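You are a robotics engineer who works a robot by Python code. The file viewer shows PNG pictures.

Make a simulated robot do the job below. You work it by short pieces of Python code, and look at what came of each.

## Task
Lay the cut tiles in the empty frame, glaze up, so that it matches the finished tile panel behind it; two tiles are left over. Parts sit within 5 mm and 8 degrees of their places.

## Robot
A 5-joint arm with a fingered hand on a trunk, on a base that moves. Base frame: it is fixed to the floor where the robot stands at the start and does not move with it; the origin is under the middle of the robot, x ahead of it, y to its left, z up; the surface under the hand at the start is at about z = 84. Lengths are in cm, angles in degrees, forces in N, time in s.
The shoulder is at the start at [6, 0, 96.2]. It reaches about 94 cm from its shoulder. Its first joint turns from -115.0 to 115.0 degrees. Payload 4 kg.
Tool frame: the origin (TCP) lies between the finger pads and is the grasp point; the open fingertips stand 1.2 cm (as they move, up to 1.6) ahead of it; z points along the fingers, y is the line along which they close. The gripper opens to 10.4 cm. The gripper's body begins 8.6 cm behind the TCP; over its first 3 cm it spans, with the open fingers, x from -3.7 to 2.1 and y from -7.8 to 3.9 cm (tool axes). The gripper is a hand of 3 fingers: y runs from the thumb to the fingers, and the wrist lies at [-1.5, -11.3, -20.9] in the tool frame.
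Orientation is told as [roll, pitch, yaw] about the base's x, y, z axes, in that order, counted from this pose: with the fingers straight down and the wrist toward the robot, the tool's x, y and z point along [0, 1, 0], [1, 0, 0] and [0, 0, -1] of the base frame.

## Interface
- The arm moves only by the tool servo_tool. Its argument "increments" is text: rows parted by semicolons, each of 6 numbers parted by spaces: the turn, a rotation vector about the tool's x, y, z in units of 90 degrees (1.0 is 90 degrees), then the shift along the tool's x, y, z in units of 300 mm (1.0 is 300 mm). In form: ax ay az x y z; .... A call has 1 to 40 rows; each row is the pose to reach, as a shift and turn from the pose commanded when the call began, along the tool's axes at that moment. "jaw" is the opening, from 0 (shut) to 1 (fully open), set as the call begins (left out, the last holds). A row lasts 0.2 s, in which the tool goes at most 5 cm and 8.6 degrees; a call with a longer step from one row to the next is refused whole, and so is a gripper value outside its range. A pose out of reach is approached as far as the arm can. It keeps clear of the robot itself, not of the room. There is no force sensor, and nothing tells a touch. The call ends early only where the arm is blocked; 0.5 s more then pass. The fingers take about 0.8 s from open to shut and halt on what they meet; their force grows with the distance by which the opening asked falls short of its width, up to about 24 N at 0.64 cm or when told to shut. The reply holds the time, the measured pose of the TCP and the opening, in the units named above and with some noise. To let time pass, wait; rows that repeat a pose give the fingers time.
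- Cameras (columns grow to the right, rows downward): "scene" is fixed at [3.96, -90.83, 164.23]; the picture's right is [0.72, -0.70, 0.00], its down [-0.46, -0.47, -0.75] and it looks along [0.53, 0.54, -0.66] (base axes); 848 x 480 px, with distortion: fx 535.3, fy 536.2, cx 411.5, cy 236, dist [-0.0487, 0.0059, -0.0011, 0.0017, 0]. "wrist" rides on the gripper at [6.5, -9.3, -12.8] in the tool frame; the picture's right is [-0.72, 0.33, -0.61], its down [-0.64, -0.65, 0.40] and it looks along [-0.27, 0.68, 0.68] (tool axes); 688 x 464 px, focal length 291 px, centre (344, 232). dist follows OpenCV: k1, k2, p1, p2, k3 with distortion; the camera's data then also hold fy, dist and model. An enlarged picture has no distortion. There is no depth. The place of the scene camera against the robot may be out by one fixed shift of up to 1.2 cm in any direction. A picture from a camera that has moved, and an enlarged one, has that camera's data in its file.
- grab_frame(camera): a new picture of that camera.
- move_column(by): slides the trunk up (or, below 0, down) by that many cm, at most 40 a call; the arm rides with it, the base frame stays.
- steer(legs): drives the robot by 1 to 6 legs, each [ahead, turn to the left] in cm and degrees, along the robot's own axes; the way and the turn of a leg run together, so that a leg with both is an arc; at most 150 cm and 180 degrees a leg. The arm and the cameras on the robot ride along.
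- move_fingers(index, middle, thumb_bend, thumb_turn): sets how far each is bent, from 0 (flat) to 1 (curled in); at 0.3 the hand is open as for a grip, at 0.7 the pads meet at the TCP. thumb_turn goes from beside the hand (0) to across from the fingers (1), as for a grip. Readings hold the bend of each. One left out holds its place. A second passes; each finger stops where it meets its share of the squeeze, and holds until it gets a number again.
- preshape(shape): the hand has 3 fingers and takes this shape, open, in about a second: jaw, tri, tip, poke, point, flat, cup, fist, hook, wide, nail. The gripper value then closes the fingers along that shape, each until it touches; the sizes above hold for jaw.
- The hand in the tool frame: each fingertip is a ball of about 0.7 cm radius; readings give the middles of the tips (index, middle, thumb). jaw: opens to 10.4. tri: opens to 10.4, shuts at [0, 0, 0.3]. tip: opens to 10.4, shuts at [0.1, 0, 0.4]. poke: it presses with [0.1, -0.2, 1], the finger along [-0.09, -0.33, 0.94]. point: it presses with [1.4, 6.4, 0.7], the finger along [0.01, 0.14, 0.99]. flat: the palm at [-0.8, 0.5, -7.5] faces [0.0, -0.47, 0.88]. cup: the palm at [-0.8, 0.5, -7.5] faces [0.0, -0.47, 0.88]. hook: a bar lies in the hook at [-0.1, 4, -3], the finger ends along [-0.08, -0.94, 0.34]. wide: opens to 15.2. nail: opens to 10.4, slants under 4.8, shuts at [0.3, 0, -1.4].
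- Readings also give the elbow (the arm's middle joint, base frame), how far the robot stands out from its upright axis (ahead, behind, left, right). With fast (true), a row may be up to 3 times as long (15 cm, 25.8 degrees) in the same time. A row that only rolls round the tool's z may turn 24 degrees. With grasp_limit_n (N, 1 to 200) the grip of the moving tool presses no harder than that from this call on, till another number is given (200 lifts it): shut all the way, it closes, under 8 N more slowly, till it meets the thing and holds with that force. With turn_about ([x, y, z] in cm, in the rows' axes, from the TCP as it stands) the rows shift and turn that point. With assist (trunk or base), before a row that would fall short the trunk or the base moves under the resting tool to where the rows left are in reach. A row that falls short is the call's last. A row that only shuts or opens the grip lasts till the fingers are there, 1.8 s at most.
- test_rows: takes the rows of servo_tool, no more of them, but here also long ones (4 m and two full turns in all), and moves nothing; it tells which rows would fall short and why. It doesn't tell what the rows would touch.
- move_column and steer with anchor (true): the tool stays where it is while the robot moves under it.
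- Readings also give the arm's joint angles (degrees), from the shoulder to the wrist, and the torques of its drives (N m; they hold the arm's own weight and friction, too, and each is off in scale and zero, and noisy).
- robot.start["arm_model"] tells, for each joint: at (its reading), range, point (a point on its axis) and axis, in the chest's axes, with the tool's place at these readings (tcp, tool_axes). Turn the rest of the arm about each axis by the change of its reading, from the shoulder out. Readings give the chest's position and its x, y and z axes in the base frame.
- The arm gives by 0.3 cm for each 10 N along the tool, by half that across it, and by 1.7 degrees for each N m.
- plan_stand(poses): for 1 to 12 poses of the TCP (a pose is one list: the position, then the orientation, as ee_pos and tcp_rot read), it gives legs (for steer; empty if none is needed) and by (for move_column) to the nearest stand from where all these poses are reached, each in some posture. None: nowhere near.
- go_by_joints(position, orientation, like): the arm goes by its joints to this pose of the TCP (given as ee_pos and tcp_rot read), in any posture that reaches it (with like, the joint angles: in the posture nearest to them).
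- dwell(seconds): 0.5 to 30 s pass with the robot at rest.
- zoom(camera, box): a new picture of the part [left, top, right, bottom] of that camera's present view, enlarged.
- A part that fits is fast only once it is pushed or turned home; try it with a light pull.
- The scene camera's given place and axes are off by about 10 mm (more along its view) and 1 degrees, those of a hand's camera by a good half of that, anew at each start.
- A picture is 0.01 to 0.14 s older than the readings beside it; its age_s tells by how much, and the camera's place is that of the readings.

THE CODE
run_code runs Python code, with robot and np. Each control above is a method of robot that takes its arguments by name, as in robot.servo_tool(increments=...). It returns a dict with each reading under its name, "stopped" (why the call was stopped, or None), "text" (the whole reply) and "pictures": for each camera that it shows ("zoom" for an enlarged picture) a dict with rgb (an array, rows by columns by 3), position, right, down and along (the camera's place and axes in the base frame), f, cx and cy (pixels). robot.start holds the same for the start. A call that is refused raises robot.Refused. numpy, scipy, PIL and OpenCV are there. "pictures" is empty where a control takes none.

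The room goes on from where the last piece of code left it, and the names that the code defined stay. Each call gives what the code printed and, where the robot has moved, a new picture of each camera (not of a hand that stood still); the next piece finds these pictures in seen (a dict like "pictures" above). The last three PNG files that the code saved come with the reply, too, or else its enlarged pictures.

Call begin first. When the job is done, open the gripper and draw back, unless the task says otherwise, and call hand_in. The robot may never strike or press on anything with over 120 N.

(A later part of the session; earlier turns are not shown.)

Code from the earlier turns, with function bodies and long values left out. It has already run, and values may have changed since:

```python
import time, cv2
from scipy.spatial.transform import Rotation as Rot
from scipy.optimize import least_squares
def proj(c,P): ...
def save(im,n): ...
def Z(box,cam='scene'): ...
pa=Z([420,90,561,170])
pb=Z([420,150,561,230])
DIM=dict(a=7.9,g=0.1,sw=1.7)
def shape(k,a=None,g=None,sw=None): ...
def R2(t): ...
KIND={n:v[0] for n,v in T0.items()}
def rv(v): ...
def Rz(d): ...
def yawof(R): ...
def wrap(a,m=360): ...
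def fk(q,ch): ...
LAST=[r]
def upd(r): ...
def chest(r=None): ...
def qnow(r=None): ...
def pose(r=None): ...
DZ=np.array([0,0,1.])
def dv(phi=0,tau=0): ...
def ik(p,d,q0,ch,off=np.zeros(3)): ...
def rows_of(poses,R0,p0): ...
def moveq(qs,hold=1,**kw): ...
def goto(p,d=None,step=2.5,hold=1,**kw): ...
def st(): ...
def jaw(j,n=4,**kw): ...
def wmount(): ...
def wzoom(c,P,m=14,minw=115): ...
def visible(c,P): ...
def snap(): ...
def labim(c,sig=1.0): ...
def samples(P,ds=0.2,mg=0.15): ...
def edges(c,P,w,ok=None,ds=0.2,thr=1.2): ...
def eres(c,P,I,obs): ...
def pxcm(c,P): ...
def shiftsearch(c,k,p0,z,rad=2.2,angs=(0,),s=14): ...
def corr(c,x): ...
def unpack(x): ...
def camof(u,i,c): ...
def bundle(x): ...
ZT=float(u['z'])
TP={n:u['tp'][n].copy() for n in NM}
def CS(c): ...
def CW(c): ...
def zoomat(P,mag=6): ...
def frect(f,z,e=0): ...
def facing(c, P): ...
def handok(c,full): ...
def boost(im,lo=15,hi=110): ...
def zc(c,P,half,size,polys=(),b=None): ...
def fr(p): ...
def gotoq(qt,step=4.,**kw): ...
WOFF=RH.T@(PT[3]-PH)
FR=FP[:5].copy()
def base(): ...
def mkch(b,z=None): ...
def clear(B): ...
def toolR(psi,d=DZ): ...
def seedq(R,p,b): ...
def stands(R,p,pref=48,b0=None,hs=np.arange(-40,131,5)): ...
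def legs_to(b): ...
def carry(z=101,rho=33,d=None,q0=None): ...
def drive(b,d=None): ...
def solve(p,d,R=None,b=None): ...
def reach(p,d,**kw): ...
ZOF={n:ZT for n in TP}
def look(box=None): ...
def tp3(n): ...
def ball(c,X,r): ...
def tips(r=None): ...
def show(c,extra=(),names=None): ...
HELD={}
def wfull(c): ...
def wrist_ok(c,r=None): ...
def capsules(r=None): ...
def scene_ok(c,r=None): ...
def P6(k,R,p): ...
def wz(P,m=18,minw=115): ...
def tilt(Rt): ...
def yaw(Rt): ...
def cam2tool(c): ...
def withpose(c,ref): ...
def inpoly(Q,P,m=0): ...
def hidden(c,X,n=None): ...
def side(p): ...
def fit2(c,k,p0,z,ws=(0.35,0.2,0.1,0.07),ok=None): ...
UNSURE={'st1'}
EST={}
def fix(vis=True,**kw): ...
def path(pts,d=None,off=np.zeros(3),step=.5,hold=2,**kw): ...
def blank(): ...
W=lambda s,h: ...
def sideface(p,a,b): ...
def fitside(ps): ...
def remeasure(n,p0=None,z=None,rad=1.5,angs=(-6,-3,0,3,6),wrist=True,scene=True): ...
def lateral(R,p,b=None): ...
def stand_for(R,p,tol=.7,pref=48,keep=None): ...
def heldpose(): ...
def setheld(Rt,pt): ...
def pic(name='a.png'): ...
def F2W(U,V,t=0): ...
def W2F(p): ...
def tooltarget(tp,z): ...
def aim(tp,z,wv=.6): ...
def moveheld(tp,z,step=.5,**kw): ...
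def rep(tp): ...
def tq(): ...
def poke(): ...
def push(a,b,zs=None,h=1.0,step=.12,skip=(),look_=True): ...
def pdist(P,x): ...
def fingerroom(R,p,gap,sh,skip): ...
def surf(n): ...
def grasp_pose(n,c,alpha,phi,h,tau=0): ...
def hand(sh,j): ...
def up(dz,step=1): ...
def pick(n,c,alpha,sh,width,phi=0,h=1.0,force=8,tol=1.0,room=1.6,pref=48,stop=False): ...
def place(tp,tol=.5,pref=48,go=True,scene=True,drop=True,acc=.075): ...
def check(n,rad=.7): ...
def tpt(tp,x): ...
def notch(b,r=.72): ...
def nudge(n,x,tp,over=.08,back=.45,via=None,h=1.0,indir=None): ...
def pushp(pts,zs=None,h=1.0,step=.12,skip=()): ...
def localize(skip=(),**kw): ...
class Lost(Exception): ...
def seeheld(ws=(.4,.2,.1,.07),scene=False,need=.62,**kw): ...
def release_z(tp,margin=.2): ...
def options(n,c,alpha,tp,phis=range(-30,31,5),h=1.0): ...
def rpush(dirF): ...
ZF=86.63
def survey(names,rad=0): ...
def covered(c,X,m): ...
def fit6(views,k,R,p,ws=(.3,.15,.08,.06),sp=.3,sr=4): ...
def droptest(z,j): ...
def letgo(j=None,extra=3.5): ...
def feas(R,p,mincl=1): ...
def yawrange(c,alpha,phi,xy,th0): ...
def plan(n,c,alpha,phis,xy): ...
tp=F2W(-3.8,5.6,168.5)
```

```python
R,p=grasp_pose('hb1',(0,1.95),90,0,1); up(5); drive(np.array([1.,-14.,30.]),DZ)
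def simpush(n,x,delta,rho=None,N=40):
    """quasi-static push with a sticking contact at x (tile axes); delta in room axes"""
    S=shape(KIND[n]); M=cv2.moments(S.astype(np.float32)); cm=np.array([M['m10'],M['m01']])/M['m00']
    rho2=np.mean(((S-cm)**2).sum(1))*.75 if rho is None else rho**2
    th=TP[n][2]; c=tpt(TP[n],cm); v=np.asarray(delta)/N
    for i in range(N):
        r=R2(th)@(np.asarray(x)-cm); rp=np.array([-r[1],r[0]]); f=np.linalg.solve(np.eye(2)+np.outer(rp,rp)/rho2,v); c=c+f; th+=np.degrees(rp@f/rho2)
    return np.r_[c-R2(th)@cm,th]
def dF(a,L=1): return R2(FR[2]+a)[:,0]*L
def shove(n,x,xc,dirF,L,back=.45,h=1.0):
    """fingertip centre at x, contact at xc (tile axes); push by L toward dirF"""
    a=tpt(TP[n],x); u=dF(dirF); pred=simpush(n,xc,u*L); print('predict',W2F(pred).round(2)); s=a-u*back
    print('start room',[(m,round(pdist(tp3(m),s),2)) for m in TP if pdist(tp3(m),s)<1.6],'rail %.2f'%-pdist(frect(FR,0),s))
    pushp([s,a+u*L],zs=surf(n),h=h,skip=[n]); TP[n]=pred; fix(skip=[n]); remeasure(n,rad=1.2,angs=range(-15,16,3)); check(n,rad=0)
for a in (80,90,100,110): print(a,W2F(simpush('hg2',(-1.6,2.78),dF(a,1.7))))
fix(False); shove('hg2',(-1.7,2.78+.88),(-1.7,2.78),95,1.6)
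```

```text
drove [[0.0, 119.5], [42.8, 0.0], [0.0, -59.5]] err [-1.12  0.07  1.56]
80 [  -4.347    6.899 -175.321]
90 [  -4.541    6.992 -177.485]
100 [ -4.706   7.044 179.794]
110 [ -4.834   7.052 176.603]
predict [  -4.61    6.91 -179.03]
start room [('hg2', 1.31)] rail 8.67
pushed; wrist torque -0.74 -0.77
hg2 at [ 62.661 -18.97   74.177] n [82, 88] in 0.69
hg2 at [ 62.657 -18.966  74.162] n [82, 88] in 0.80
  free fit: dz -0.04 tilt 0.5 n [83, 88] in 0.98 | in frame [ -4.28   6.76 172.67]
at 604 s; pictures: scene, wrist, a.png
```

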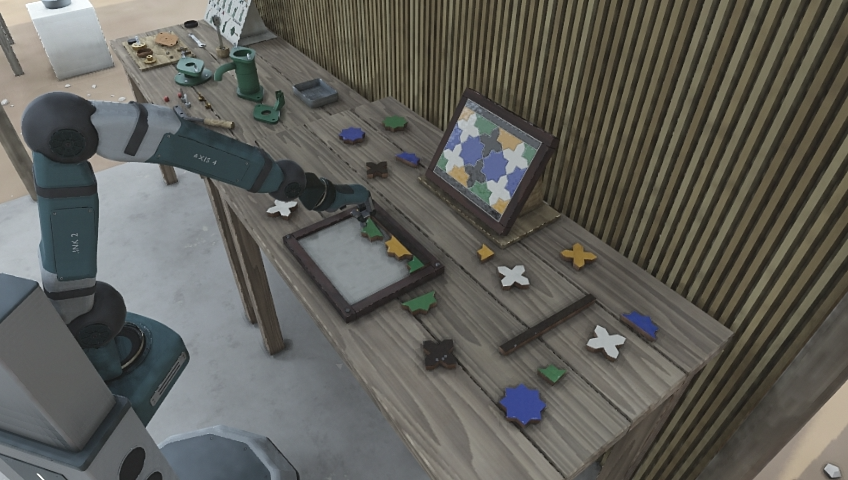

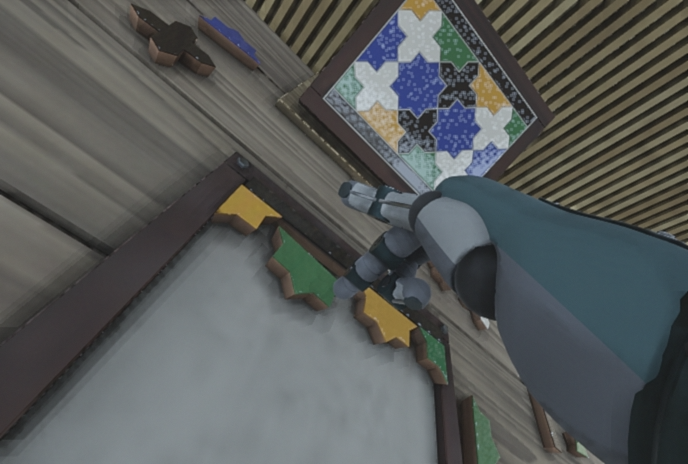

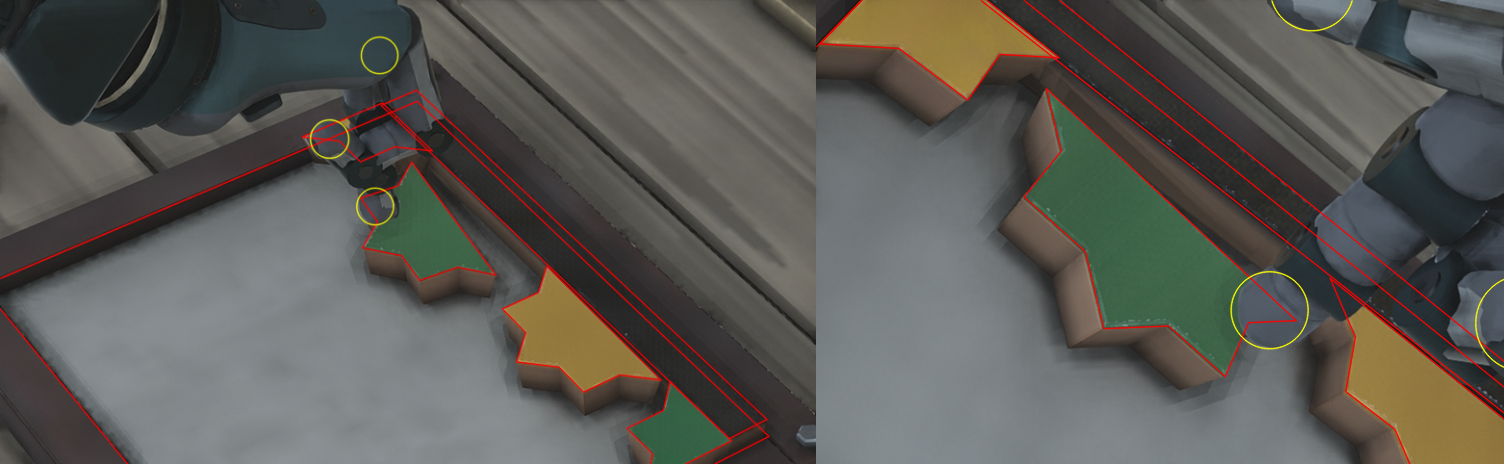

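```python
print(LAST[0]['fingertips'],LAST[0]['bend'])
nudge('hg2',(-1.7,2.78+.85),F2W(-4.05,8.28,180),over=.03,indir=270)
```

```text
[[0.17, 0.91, 0.53], [-0.85, -0.32, -4.7], [3.58, 3.94, -3.0]] [0.63, 0.93, 0.0, 0.08]
start room [('hg2', 1.3)] rail 7.43 dir 67.0 len 1.85
pushed; wrist torque -0.72 -0.72
hg2 at [ 64.049 -19.18   83.273] n [81, 95] in 0.84
  free fit: dz -0.03 tilt 0.2 n [82, 95] in 0.96 | in frame [  -4.27    8.17 -178.22]
at 617 s; pictures: scene, wrist, a.png
```

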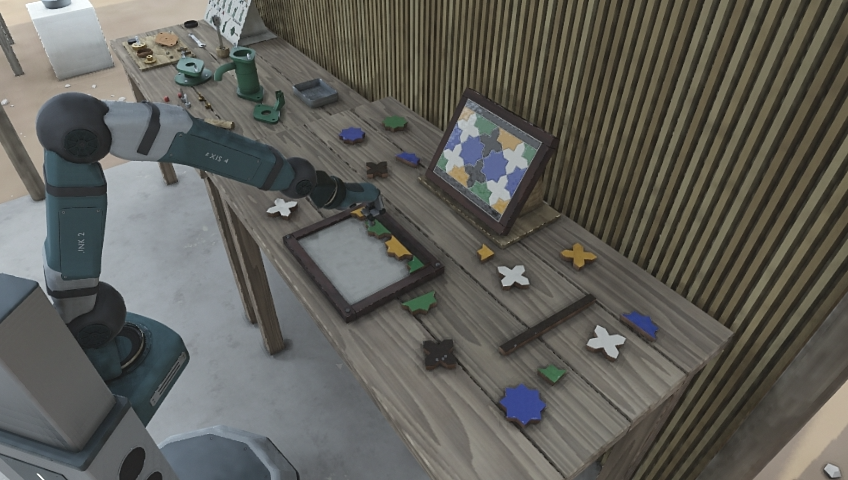

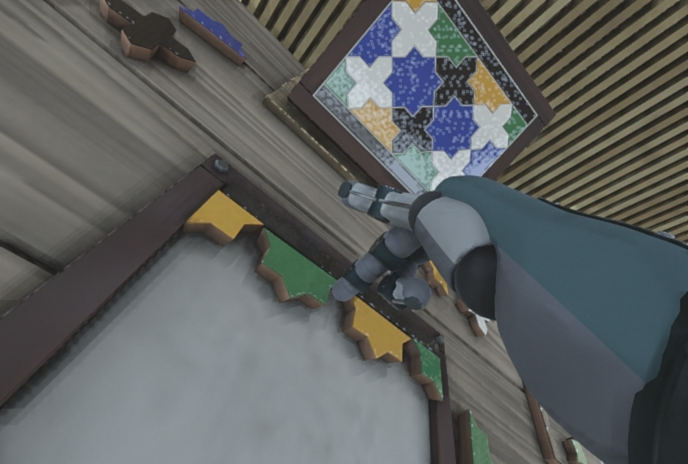

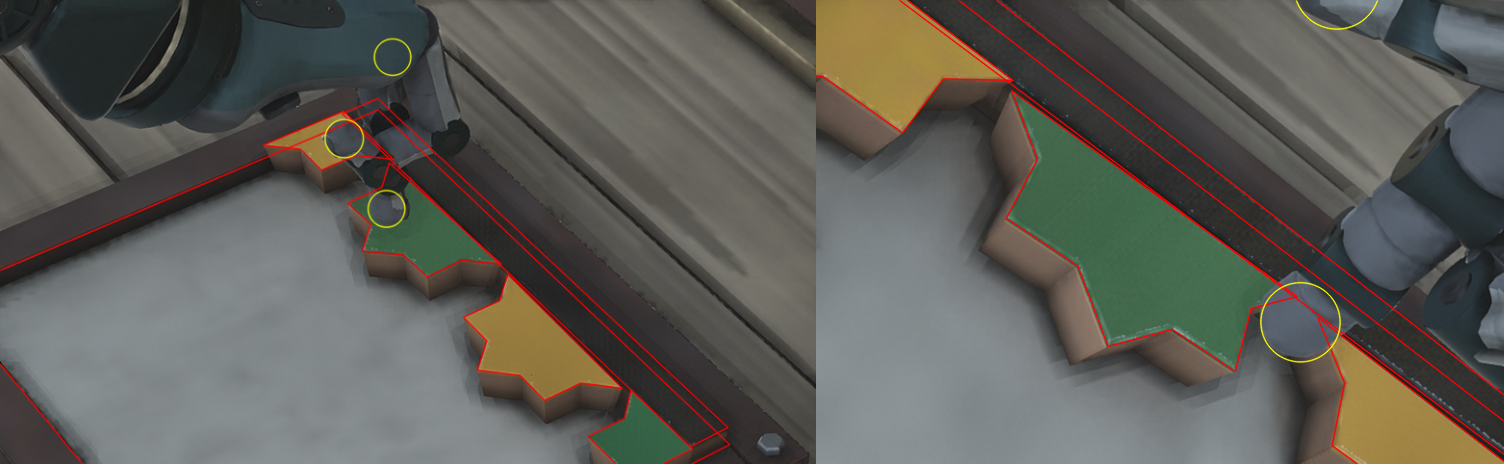

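```python
nudge('hg2',notch(67.5,.82),F2W(-4.07,8.27,180),over=.02,indir=247.5)
up(4); pick('hb1',(-.25,1.7),90,'jaw',3.9,h=1.0,room=1.4); upd(robot.dwell(seconds=4)); seeheld(scene=True); pic('b.png'); survey(['hg2','hy2','qy1','qg1'])
```

```text
start room [('hg2', 1.24)] rail 5.82 dir 58.0 len 0.17
pushed; wrist torque -0.75 -0.76
hg2 at [ 64.1   -19.325  82.075] n [113, 64] in 0.91
  free fit: dz -0.03 tilt 0.4 n [113, 64] in 0.98 | in frame [  -4.14    8.24 -179.42]
room ['ck1 3.6 rail 17.5', 'ck1 9.4 rail 24.7', 'ck1 10.0 rail 24.4']
drove [[0.0, -11.8], [10.1, 0.0], [0.0, -49.8]] err [-0.239 -0.121  0.549]
base [  9.1 -10.7 -29.5] rho 64.2 yaw err 0.04 q0 -37
STOPPED: stopped in row 24: the arm was blocked; the commanded pose is now the measured one
at grasp: err [ 0.18 -0.01  1.01] yaw err 0.3 tq 3.39 ['ck1', 'hb1', 'sg', 'sb1']
gap 0.34 [[0.34, 1.7, 0.33], [-1.13, 0.97, -0.19], [2.81, 4.75, -3.22]]
held hb1 tilt 1.3 moved [-0.13 -0.05 -0.08] [-0.1 -0.3 -0.3] n [63] in 1.00 sc 1.02 lm 3
held hb1 tilt 0.5 moved [ 0.19 -0.09 -0.37] [ 0.3 -1.8  0. ] n [64, 100] in 0.98 sc 1.00 lm 3
hg2 [  -4.11    8.24 -179.37] in 0.95 moved 0.02
hy2 [  4.15   8.09 179.23] in 0.99 moved 0.01
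qy1 [-12.13   8.3  -90.02] in 0.98 moved 0.01
qg1 [  12.15    8.29 -179.97] in 1.00 moved 0.01
at 672 s; pictures: scene, wrist, a.png, b.png
```

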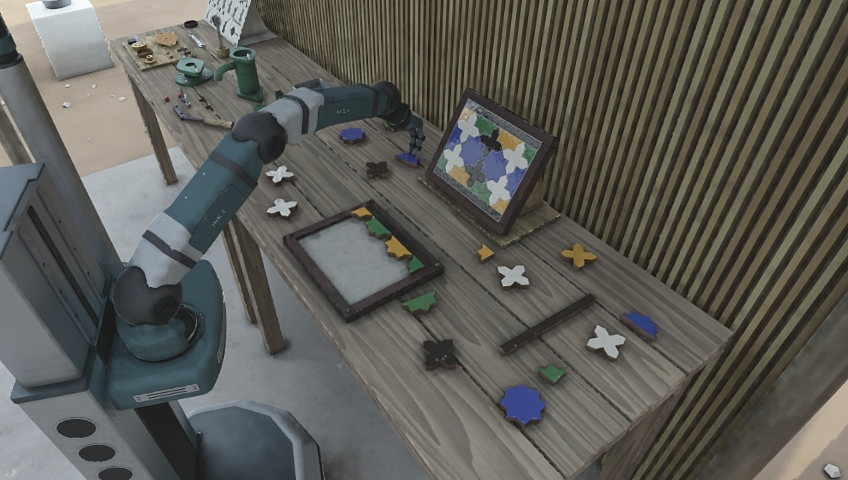

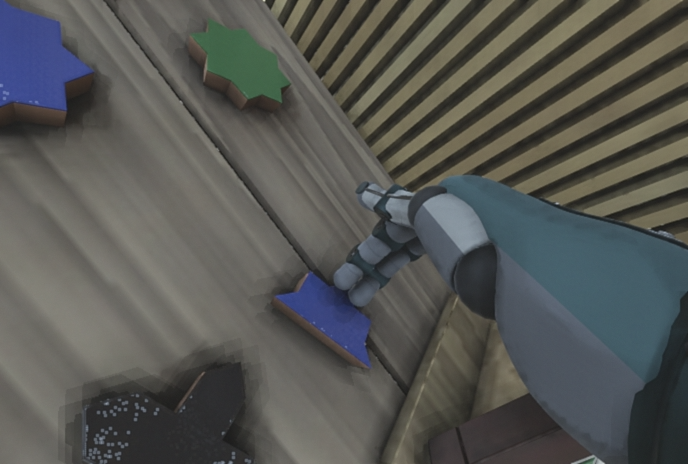

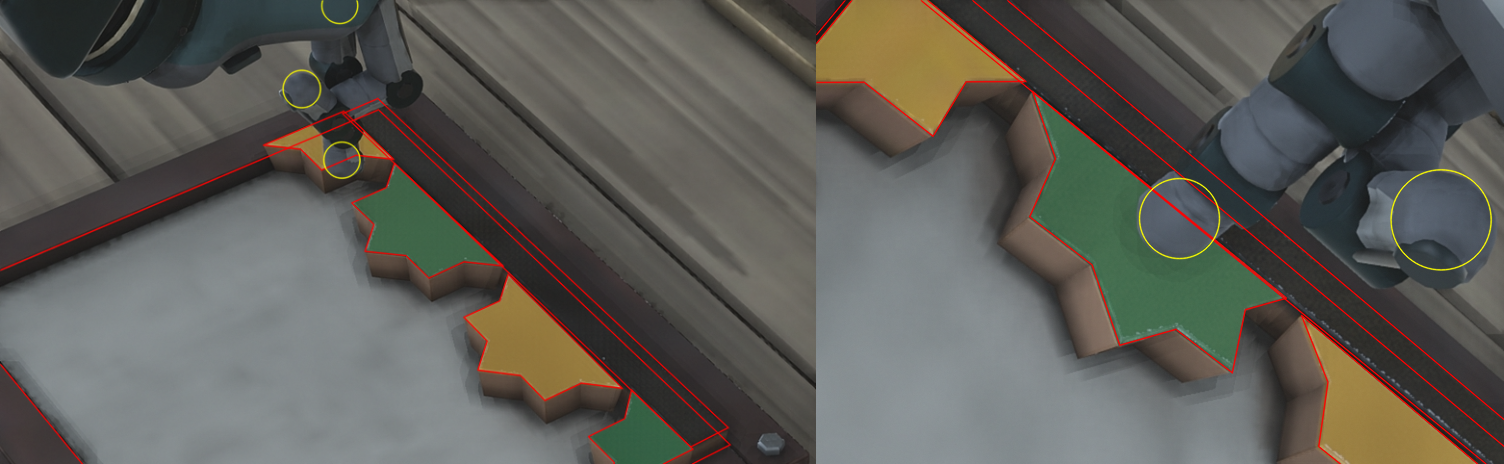

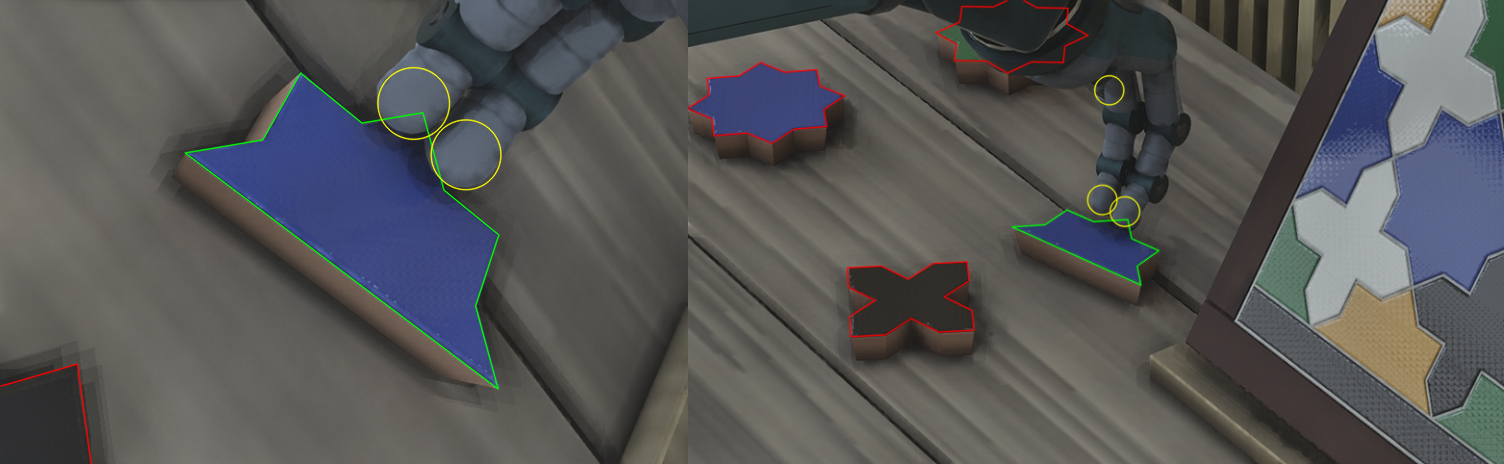

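```python
HELD.clear(); print(LAST[0]['text'])
goto(pose()[1]+[-8,1,8]); st()
pa2=Z([420,90,561,170]); pb2=Z([420,150,561,230])
for a,b in ((pa,pa2),(pb,pb2)):
    g=lambda c:cv2.cvtColor(c['rgb'],cv2.COLOR_RGB2GRAY).astype(np.float32)[100:400,150:700]
    print('panel shift px',cv2.phaseCorrelate(g(a),g(b)))
c=zoomat(pose()[1]+[0,0,4],6); w=look([300,140,520,330])
print(LAST[0]['fingertips'],LAST[0]['bend'],LAST[0]['shape'])
save(np.hstack([cv2.resize(c['rgb'],(816,464)),w['rgb']]),'a.png')
```

```text
time: 671.9
ee_pos: [88.94, -1.94, 86.88]
tcp_rot: [0.1, 0.5, 7.8]
finger_gap: 0.02
shape: jaw
bend: [0.66, 0.68, 0.7, 0.0]
fingertips: [[0.39, 1.32, 0.3], [-1.09, 1.15, 0.27], [2.65, 4.67, -3.22]]
joint angles: [-37.7, 52.8, 0.0, 52.8, 0.0, 37.9, -0.1]
joint torques: [0.53, -21.01, 0.08, -7.17, -0.1, -0.64, 0.03]
elbow: [43.26, -9.68, 113.94]
trunk travel left (down, up): [-47.5, 51.5]
robot x, y, heading: [8.94, -10.76, -30.1]
stands out: [70.2, 28.6, 53.9, 32.6]
chest position: [9.14, -10.64, 96.15]
chest axes: [[0.8662, -0.4998, -0.0001], [0.4998, 0.8662, -0.0002], [0.0002, 0.0002, 1.0]]
t 673.5 p [81.24 -0.93 94.8 ] rot [0.0, 0.6, 9.4] q [-39.4  33.4  73.4  36.7   0. ] chest [  9.13 -10.64  96.15] hd -29.99 gap 0.02 fk-p [-0.088 -0.106 -0.061]
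panel shift px ((-0.0008723922741182832, 0.042716547140628336), 0.8223569395365539)
panel shift px ((0.029844875947048877, 0.009989806712155769), 0.9136263756398801)
[[0.39, 1.32, 0.3], [-1.09, 1.15, 0.27], [2.65, 4.67, -3.22]] [0.66, 0.68, 0.7, 0.0] jaw
at 674 s; pictures: scene, wrist, a.png
```

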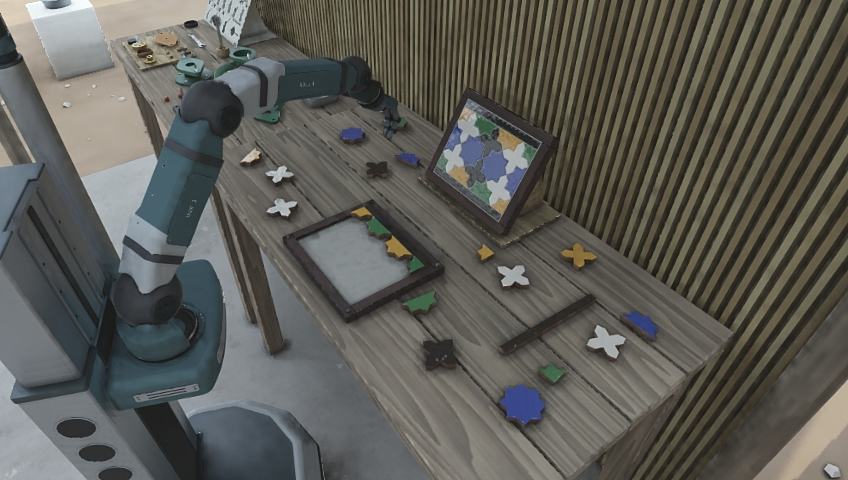

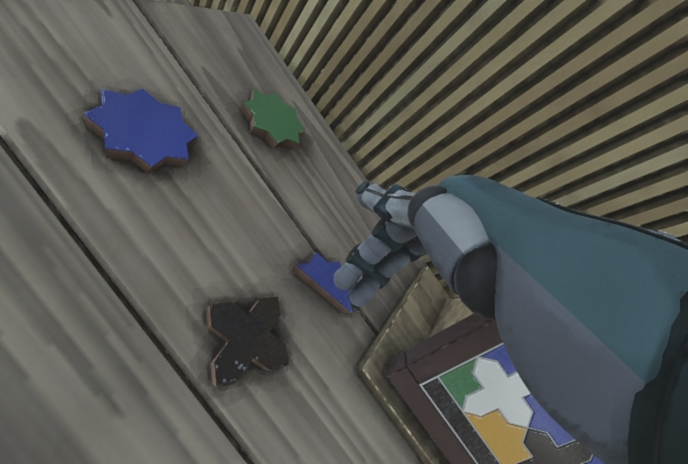

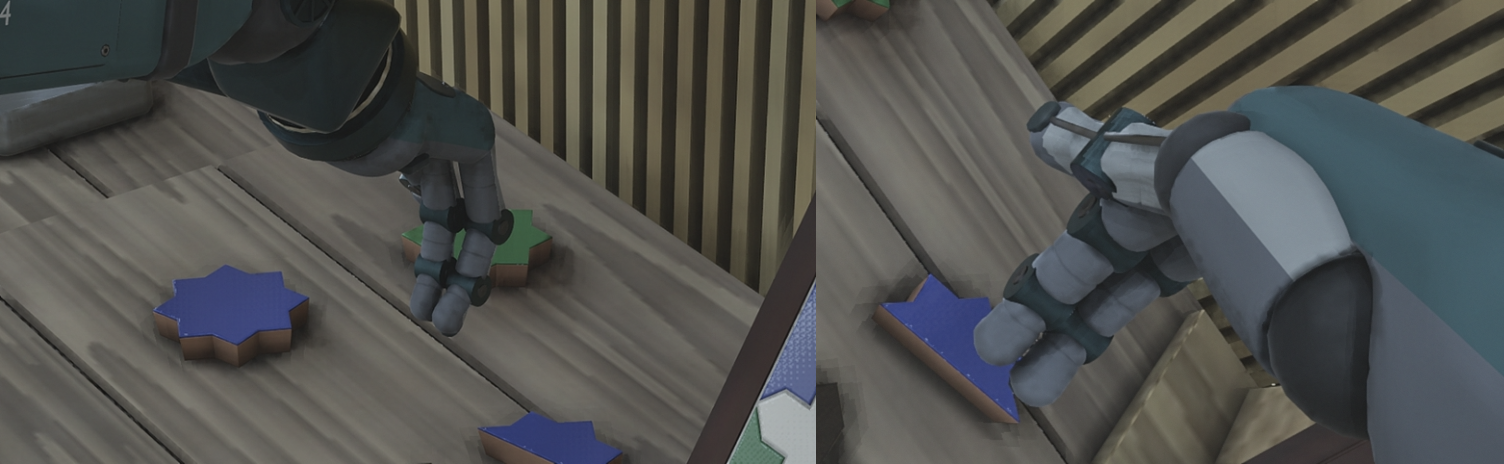

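```python
ca,cb=CS(pa),CS(pb)
def res(p):
    R=Rot.from_rotvec(p[:3]).as_matrix(); pts=np.array([[0,0,0],[24.2,0,0],[24.2,19.85,0],[0,19.85,0]])@R.T+p[3:6]
    return np.concatenate([proj(ca,pts[:2])-[[289,53],[731,318]],proj(cb,pts[2:])-[[470,433],[79,131]]]).ravel()
s_=least_squares(res,[-1.4686,1.7107,-.97775,95.7,-15.8,105.1]); PR=rv(s_.x[:3]); PO=s_.x[3:6]; print(PO,s_.fun.round(1))
KEY=np.array([[0,0,1.1],[0,7,0],[0,-6.8,0],[1,7.5,-4.5],[-2.8,7,-4.5],[0,5.5,-9],[-3.5,2,-11],[3,2,-11],[8.5,-9.3,-12.8],[-1.5,-3,-17],[-1.5,-6,-24],[4.8,6,-3]])
def obstacle(R,p):
    X=KEY@R.T+p; L=(X-PO)@PR
    dpan=np.linalg.norm(np.maximum(0,np.maximum([-2.5,-2.5,-.5]-L,L-[26.7,22.5,9])),axis=1).min()
    dwall=(106+0.12*X[:,1]-X[:,0]).min(); dpost=np.hypot(X[:,0]+26.5,X[:,1]+86.5).min()-5
    dother=min([99]+[max(44-x[1],x[2]-112,66+.12*x[1]-x[0]) for x in X])
    return min(dpan,dwall,dpost,dother)
class Halt(Exception): pass
def upd(r):
    LAST[0]=r
    if r.get('stopped'): print('STOPPED:',r['stopped']); raise Halt(r['stopped'])
    return r
def moveq(qs,hold=1,**kw):
    ch=chest(); R0,p0=fk(qnow(),ch); ps=[fk(q,ch) for q in qs]; o0=obstacle(R0,p0); om=min(obstacle(*x) for x in ps)
    if om<min(2.0,o0-.2): raise Halt('path near an obstacle %.1f'%om)
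    ps+=[ps[-1]]*hold
    return upd(robot.servo_tool(increments=rows_of(ps,R0,p0),**kw))
def reach(p,d,**kw):
    p=np.asarray(p,float); R,x=pose()
    if x[2]<94: goto([x[0],x[1],96])
    qt=solve([p[0],p[1],max(p[2],96)],d); q=qnow(); ch=chest()
    if min(obstacle(*fk(q+(qt-q)*s,ch)) for s in np.linspace(0,1,30))<6 and abs(qt[0]-q[0])>6:
        carry(); q=qnow(); q[0]=qt[0]; gotoq(q)
    gotoq(qt,**kw); return goto(p,d)
def hand(sh,j):
    if LAST[0]['shape']!=sh:
        if LAST[0]['shape'] in ('poke','point'): unhook()
        upd(robot.preshape(shape=sh))
    jaw(j,n=6); ft=np.array(LAST[0]['fingertips']); y=j*10.4/2+.7
    if abs(ft[0,1]-y)>.5 or abs(ft[2,1]+y)>.55 or abs(ft[2,0])>.3 or abs(ft[2,2]-.3)>.3: raise Halt('fingers wrong %s'%ft)
def unhook():
    upd(robot.move_fingers(thumb_bend=0.15,index=0.25)); upd(robot.move_fingers(thumb_turn=1.0))
    if LAST[0]['bend'][3]<.85: upd(robot.dwell(seconds=1))
    print('unhook',LAST[0]['bend'])
upd(robot.preshape(shape='flat')); print(LAST[0]['bend'],LAST[0]['fingertips'])
upd(robot.dwell(seconds=1)); unhook(); upd(robot.preshape(shape='jaw')); upd(robot.dwell(seconds=1)); print(LAST[0]['bend'],LAST[0]['fingertips']); blank()
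```

```text
[ 95.913 -15.55  105.136] [ 0.1  0.3 -0.2 -0.2  0.2  0.3 -0.1 -0.4]
[0.03, 0.03, 0.75, 0.26] [[1.13, 9.37, -2.23], [-1.1, 10.15, -1.63], [3.88, 5.38, -4.29]]
unhook [0.22, 0.0, 0.33, 0.3]
[0.3, 0.3, 0.3, 0.97] [[0.68, 5.82, 0.31], [-1.11, 5.9, 0.46], [0.01, -5.87, 0.25]]
at 681 s; pictures: scene, wrist, a.png
```

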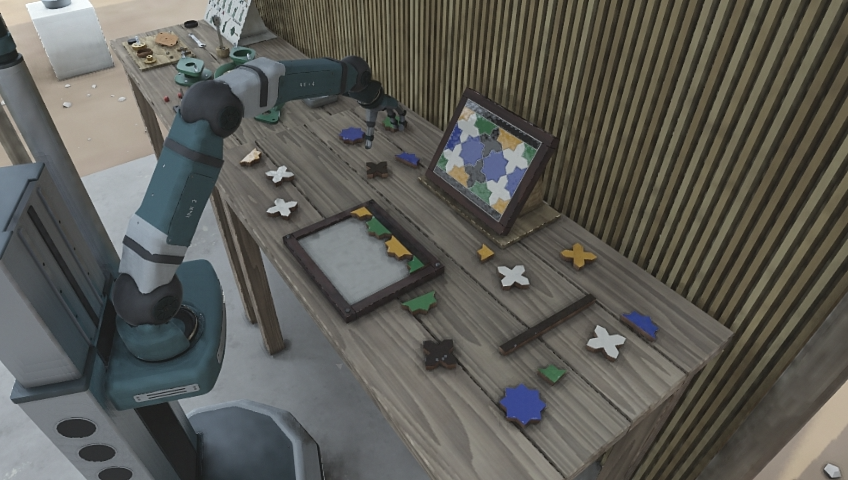

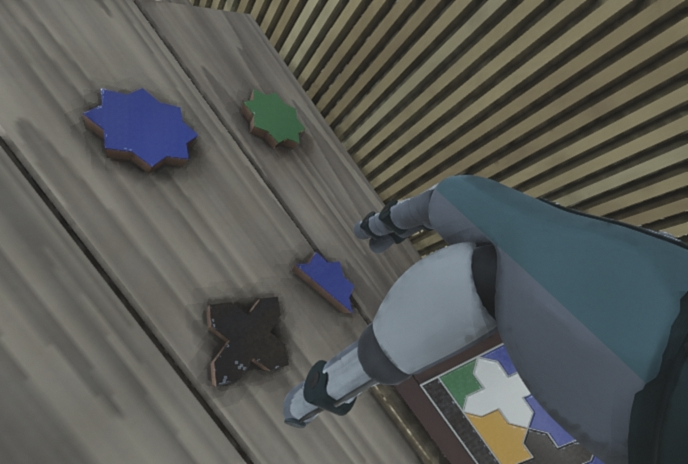

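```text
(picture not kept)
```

```python
def unhook():
    if pose()[1][2]<93: goto(pose()[1]*[1,1,0]+[0,0,94])
    upd(robot.preshape(shape='flat')); upd(robot.dwell(seconds=.5)); upd(robot.preshape(shape='jaw')); upd(robot.dwell(seconds=.7))
def hand(sh,j):
    if LAST[0]['shape'] in ('poke','point'): unhook()
    if LAST[0]['shape']!=sh: upd(robot.preshape(shape=sh))
    jaw(j,n=6); ft=np.array(LAST[0]['fingertips']); y=j*10.4/2+.7
    if abs(ft[0,1]-y)>.5 or abs(ft[2,1]+y)>.55 or abs(ft[2,0])>.3 or abs(ft[2,2]-.3)>.3: raise Halt('fingers wrong %s'%ft)
def pick(n,c,alpha,sh,width,phi=0,h=1.0,force=8,tol=1.0,room=1.4,pref=48,stop=False,scene=True,go=True):
    R,p=grasp_pose(n,c,alpha,phi,h); d=dv(phi); print('room',fingerroom(R,p,width+room,sh,[n]),'obst %.1f'%obstacle(R,p))
    if pose()[1][2]<90: goto(pose()[1]+[0,0,4])
    hand(sh,(width+room)/10.4)
    if go: stand_for(R,p,tol=tol,pref=pref)
    reach(p+[0,0,3],d); fix()
    path([p+[0,0,1.7]],d); fix(); t0=tq()
    path([p+[0,0,1.2],p+[0,0,.6]],d,step=.3)
    if tq()>t0+.35: up(2); raise Halt('met something on the way down')
    path([p],d,step=.2); fix(); e=EST['p']-p
    if e[2]>.2 and tq()>t0+.3: up(2); raise Halt('met something %s'%e)
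    if np.abs(e).max()>.09: path([p],d); fix(); e=EST['p']-p
    print('at grasp: err',e.round(2),'yaw err %.1f'%wrap(yawof(EST['R'])-yawof(R)),'tq',t0,tq(),EST['names'])
    HELD.clear(); HELD['n']=n; HELD['w']=width; setheld(Rz(TP[n][2]),np.r_[TP[n][:2],ZOF[n]])
    r=jaw(0,n=3,grasp_limit_n=force); print('gap',r['finger_gap'],r['fingertips'][0],r['fingertips'][2])
    if not stop: up(2.5,.5)
    return seeheld(scene=scene)
fix(skip=['hb1']); remeasure('hb1',rad=.8)
pick('hb1',(-.25,1.7),90,'jaw',3.9,h=1.0); upd(robot.dwell(seconds=4)); seeheld(scene=True); pic('b.png')
```

```text
hb1 at [ 87.216  -2.634 277.314] n [113, 113] in 0.98
room ['ck1 3.5 rail 17.4', 'ck1 9.3 rail 24.6', 'ck1 9.9 rail 24.2'] obst 6.9
base [  9.1 -10.6 -30. ] rho 64.1 yaw err 0.34 q0 -37
at grasp: err [ 0.05 -0.    0.08] yaw err 0.1 tq -0.71 -0.64 ['ck1', 'hb1', 'sg', 'sb1']
gap 2.72 [0.65, 1.88, 0.33] [-0.01, -2.38, 0.26]
held hb1 tilt 1.6 moved [0.01 0.03 0.05] [ 1.3 -0.7 -1.8] n [36, 44] in 1.00 sc 0.99 lm 3
held hb1 tilt 1.6 moved [ 0.    0.   -0.01] [-0.1 -0.2 -0.1] n [36, 44] in 1.00 sc 1.00 lm 3
at 697 s; pictures: scene, wrist, b.png
```

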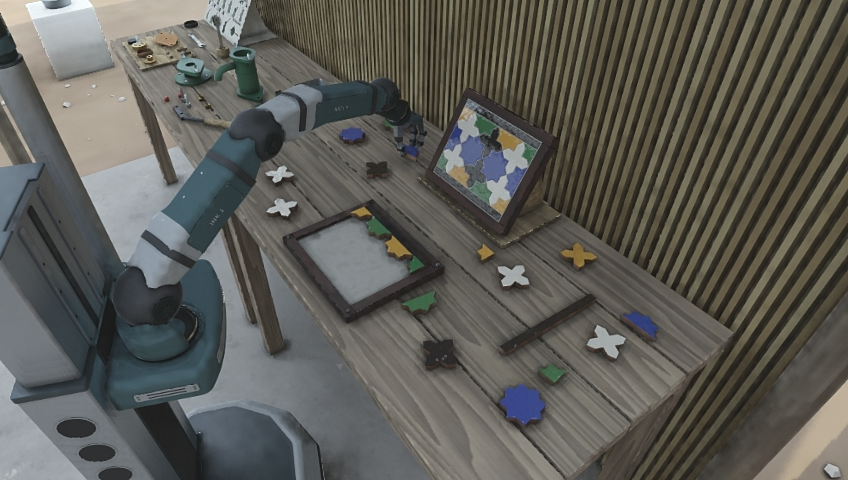

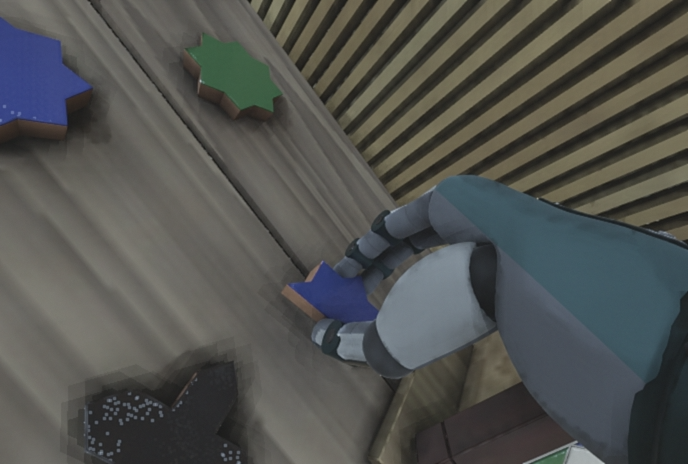

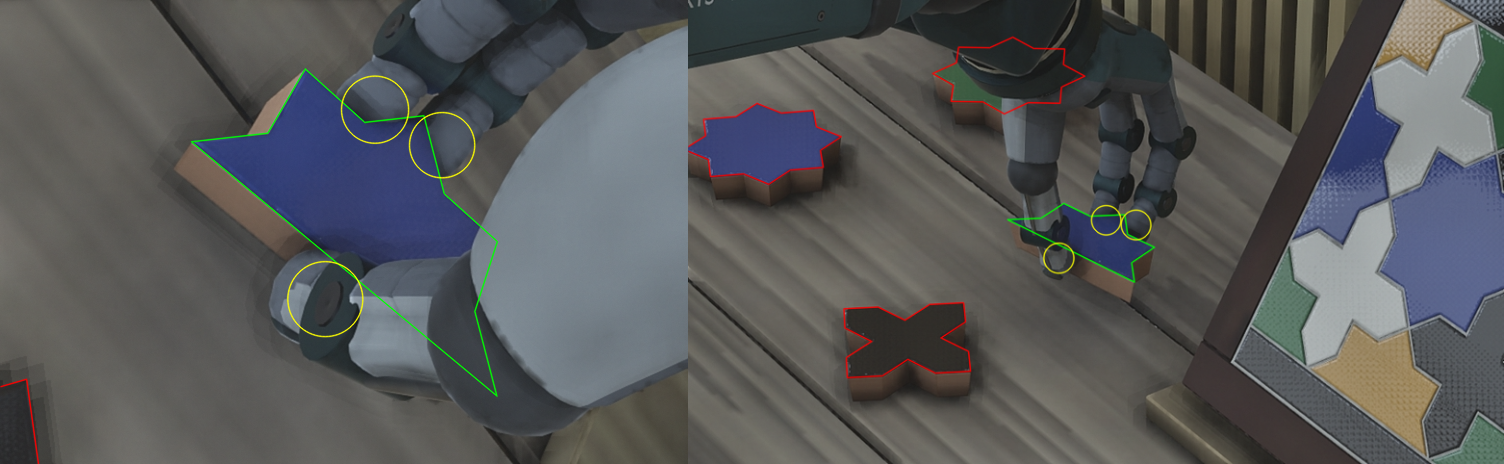

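```python
def carry(z=101,rho=33,d=None,q0=None):
    R,p=pose(); d=R.T@[0,0,-1.] if d is None else d; b=base(); S=b[:2]+6*R2(b[2])[:,0]
    if p[2]<z-7: goto([p[0],p[1],z-6],d); R,p=pose()
    W=p+R@WOFF; e=W[:2]-S; r0=np.linalg.norm(e); e/=r0
    q,err=ik(np.r_[p[:2]+(rho-r0)*e,z],d,qnow(),chest()); assert err<0.05
    gotoq(q)
    if q0 is not None and abs(q0-q[0])>1: q[0]=q0; gotoq(q)
def setdown(tp,tol=2,extra=.6,pref=48):
    """lay the held tile on a free spot"""
    n=HELD['n']; z0=ZF if pdist(frect(FR,0),tp)<0 else ZT; assert release_z(tp)-z0<.1,'fingers not free'
    R,p=tooltarget(tp,z0); d=R.T@[0,0,-1.]
    if EST['p'][2]<93: up(94-EST['p'][2],1.2)
    stand_for(R,p,tol=tol,keep=d,pref=pref); reach(p+[0,0,2.5],d); seeheld(scene=True)
    moveheld(tp,z0+.8,wv=2); seeheld(scene=True,ws=(.25,.12,.07)); moveheld(tp,z0+.07,step=.15,wv=2); seeheld(scene=True,ws=(.2,.1,.07)); rep(tp); print('tq',tq()); letgo(extra=extra)
tp=F2W(0,-2); tp[2]=224; setdown(tp)
plan('hb1',(0,1.45),180,[15,20,25],F2W(-10.6,0)[:2])
```

```text
drove [[0.0, -54.3], [-27.6, 0.0], [0.0, 94.2]] err [0.403 0.342 0.842]
base [ 6.8 17.2 10.8] rho 48.0 yaw err -0.69 q0 56
held hb1 tilt 1.8 moved [ 0.09 -0.06  0.03] [-1.4  1.2 -0.2] n [34, 66] in 0.89 sc 0.86 lm 4
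held hb1 tilt 1.4 moved [ 0.01 -0.02 -0.03] [-0.3 -0.1 -0. ] n [34, 66] in 0.88 sc 0.88 lm 4
held hb1 tilt 0.9 moved [-0.    0.02  0.03] [-0.1  0.1  0. ] n [36, 68] in 0.88 sc 0.88 lm 4
   off: xy [-0.01  0.  ] yaw -2.36 max 0.18 dz range 0.12 z 86.72
tq -0.73
hb1 at [  53.325  -21.885 -137.   ] n [109, 71] in 0.96
  free fit: dz 0.01 tilt 1.1 n [109, 71] in 0.91 | in frame [ -0.01  -2.04 -38.5 ]
hb1 phi 15 pick az 24 rho 48 cl 7 yaw now -137 place range [-221. -119.]
hb1 phi 20 pick az 19 rho 48 cl 12 yaw now -137 place range [-215. -113.]
hb1 phi 25 pick az 14 rho 48 cl 15 yaw now -137 place range [-212. -107.]
at 725 s; pictures: scene, wrist, a.png
```

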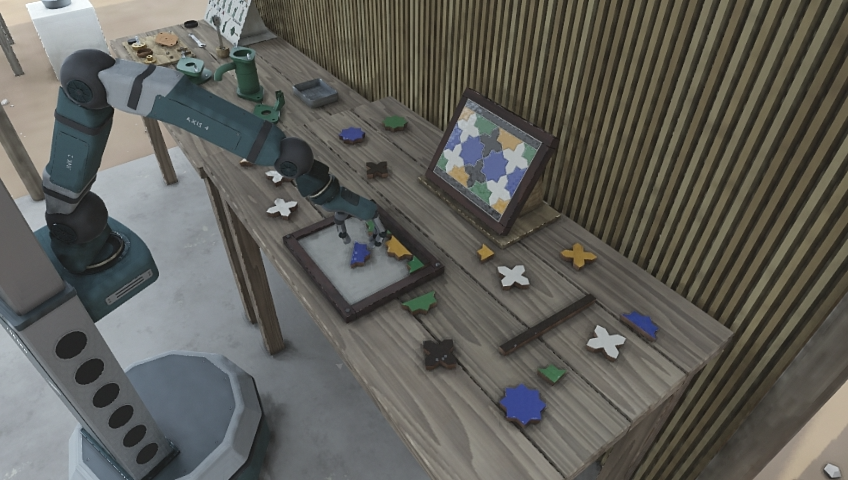

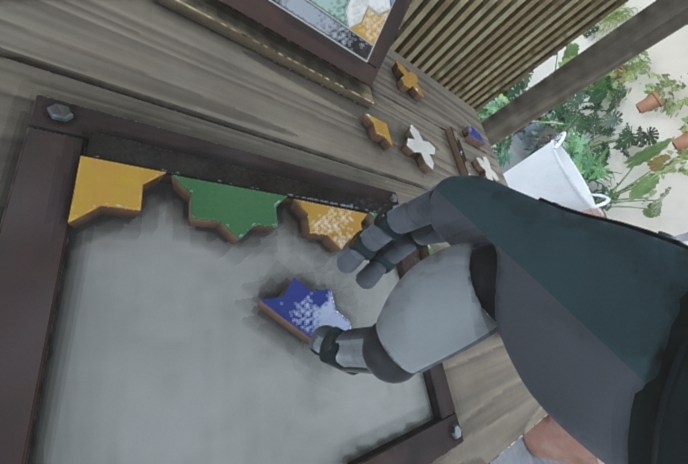

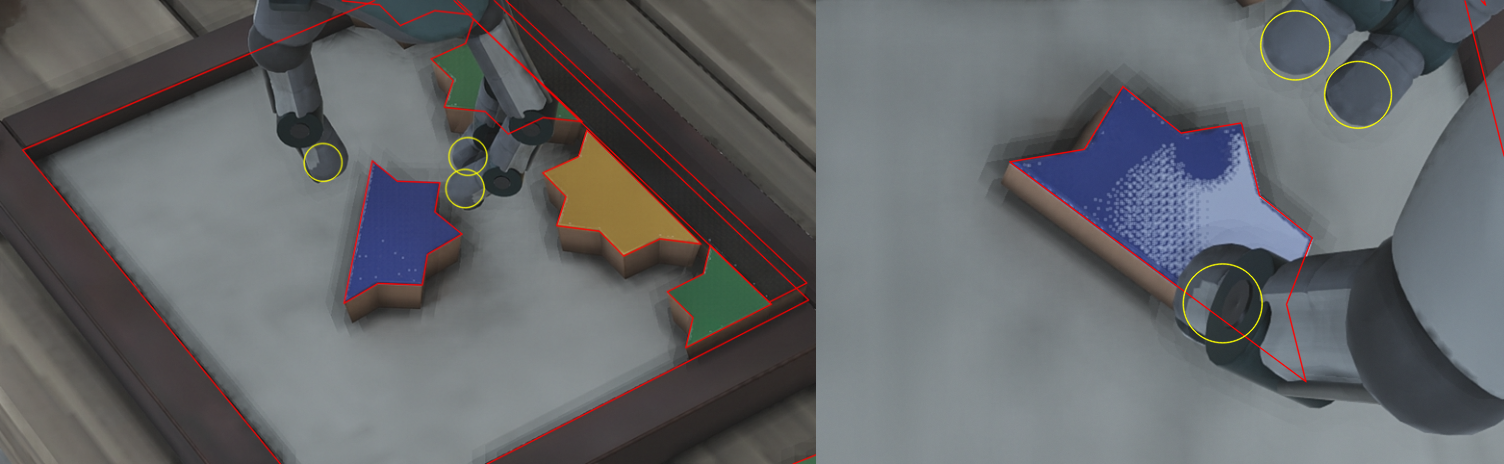

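```python
pick('hb1',(0,1.45),180,'tip',5.55,phi=20,h=1.0)
place(F2W(-12.06,0,-90),drop=False); letgo(extra=.5)
```

```text
room ['hy2 7.9 rail 6.2', 'hg2 2.8 rail 8.0'] obst 24.0
drove [[0.0, 64.1], [-57.0, 0.0], [0.0, -114.9]] err [ 0.983 -0.699  0.974]
base [ -7.9 -37.7 -39. ] rho 47.7 yaw err -0.13 q0 -58
at grasp: err [-0.01 -0.08  0.01] yaw err 0.2 tq -0.6 -0.62 ['hb1', 'qy1', 'qg1', 'qy2']
gap 4.96 [-0.03, 3.08, 0.39] [-0.01, -3.27, 0.34]
held hb1 tilt 2.3 moved [-0.1  -0.02 -0.06] [-1.7 -1.6  0.3] n [41, 33] in 0.92 sc 0.88 lm 4
drove [[0.0, 121.1], [55.1, 0.0], [0.0, -57.0]] err [-0.627  0.074 -0.039]
base [-0.9 16.9 25. ] rho 48.6 yaw err 0.30 q0 56
held hb1 tilt 1.0 moved [0.15 0.05 0.05] [-1.1  0.1 -0.3] n [47, 59] in 1.00 sc 1.06 lm 4
   off: xy [0.09 0.05] yaw -0.02 max 0.10 dz range 0.07 z 89.38
release at 86.67 drop 0.04
held hb1 tilt 1.1 moved [ 0.01 -0.03 -0.03] [-0.  -0.   0.1] n [53, 58] in 1.00 sc 0.99 lm 5
   off: xy [-0.09 -0.12] yaw -0.04 max 0.16 dz range 0.08 z 88.41
held hb1 tilt 0.6 moved [-0.04 -0.01 -0.01] [-0.1 -0.   0.1] n [53, 59] in 0.97 sc 0.99 lm 5
   off: xy [-0.03  0.  ] yaw -0.51 max 0.05 dz range 0.05 z 88.36
held hb1 tilt 0.7 moved [-0.  0. -0.] [ 0.1 -0.  -0.1] n [46, 59] in 0.96 sc 0.99 lm 5
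   off: xy [-0.02  0.04] yaw -0.25 max 0.06 dz range 0.06 z 86.66
tq -0.68
hb1 at [ 57.148 -10.229 170.914] n [113, 113] in 0.62
  free fit: dz -0.05 tilt 0.2 n [113, 114] in 1.00 | in frame [-12.11   0.02 -90.58]
at 788 s; pictures: scene, wrist, b.png, a.png
```

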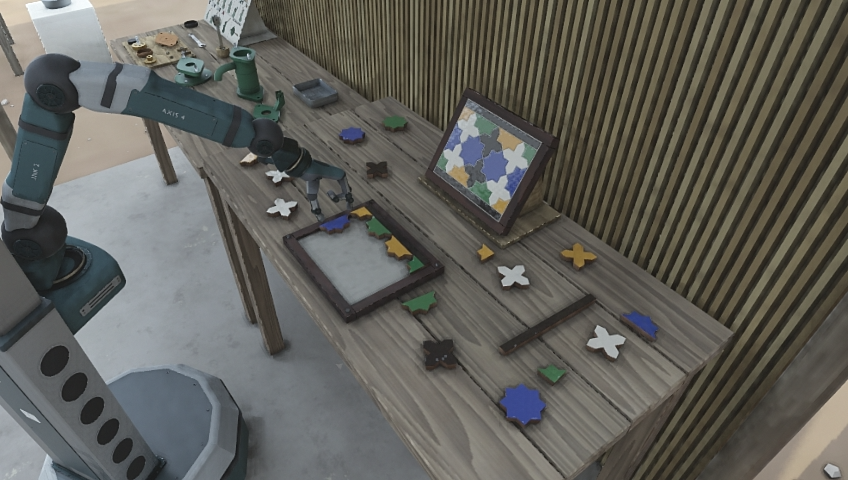

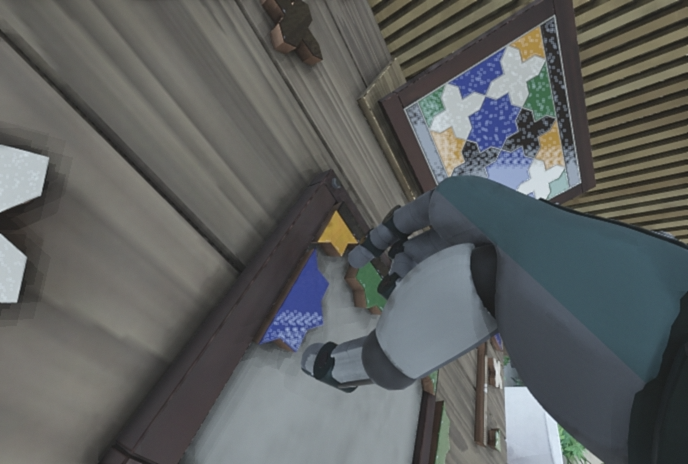

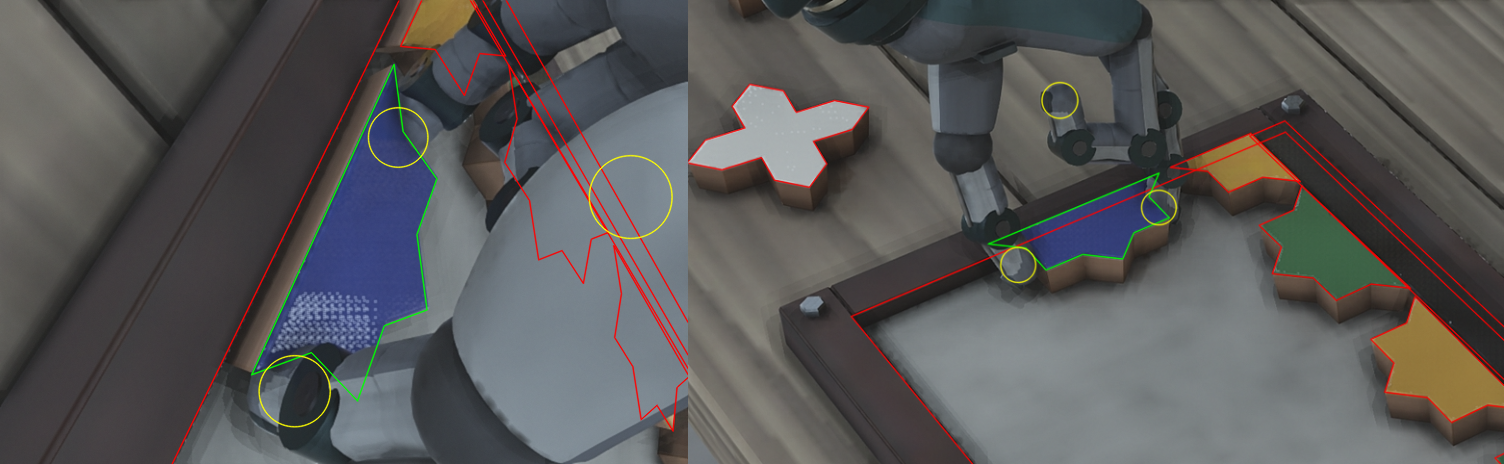

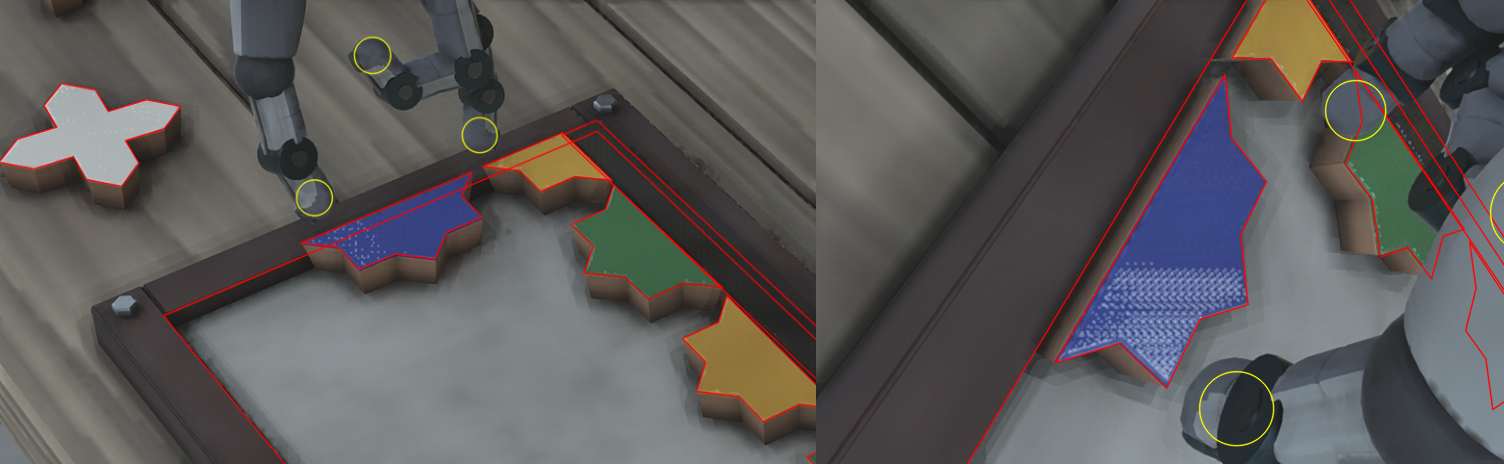

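```python
R,p=grasp_pose('hb2',(-.25,1.7),90,10,.97); print(stands(R,p)[:2])
pick('hb2',(-.25,1.7),90,'jaw',3.9,phi=10,h=.97,tol=2.0); pic('b.png')
```

```text
[(np.float64(40.320588028487876), array([  4.184, -52.88 ,  30.   ]), np.float64(65.0), np.float64(-19.027623098611567), np.float64(0.3046082789711022)), (np.float64(40.3921501719407), array([  3.942, -52.416,  25.   ]), np.float64(65.0), np.float64(-19.027623098611567), np.float64(0.5993362134581375))]
room ['cw4 2.3 rail 38.2', 'cw4 9.6 rail 41.5', 'cw4 9.5 rail 42.8'] obst 7.7
drove [[0.0, 69.1], [-69.9, 0.0], [0.0, -64.1]] err [ 0.506 -0.73   1.439]
base [  4.7 -53.6  31.4] rho 64.4 yaw err 0.38 q0 50
at grasp: err [ 0.02 -0.03 -0.02] yaw err 0.4 tq -0.67 -0.42 ['cw4', 'hb2']
gap 2.78 [0.65, 1.74, 0.42] [-0.03, -2.42, 0.29]
held hb2 tilt 0.3 moved [-0.16  0.03  0.03] [ 0.1  0.2 -0.8] n [37, 40] in 1.00 sc 1.00 lm 2
at 814 s; pictures: scene, wrist, b.png
```

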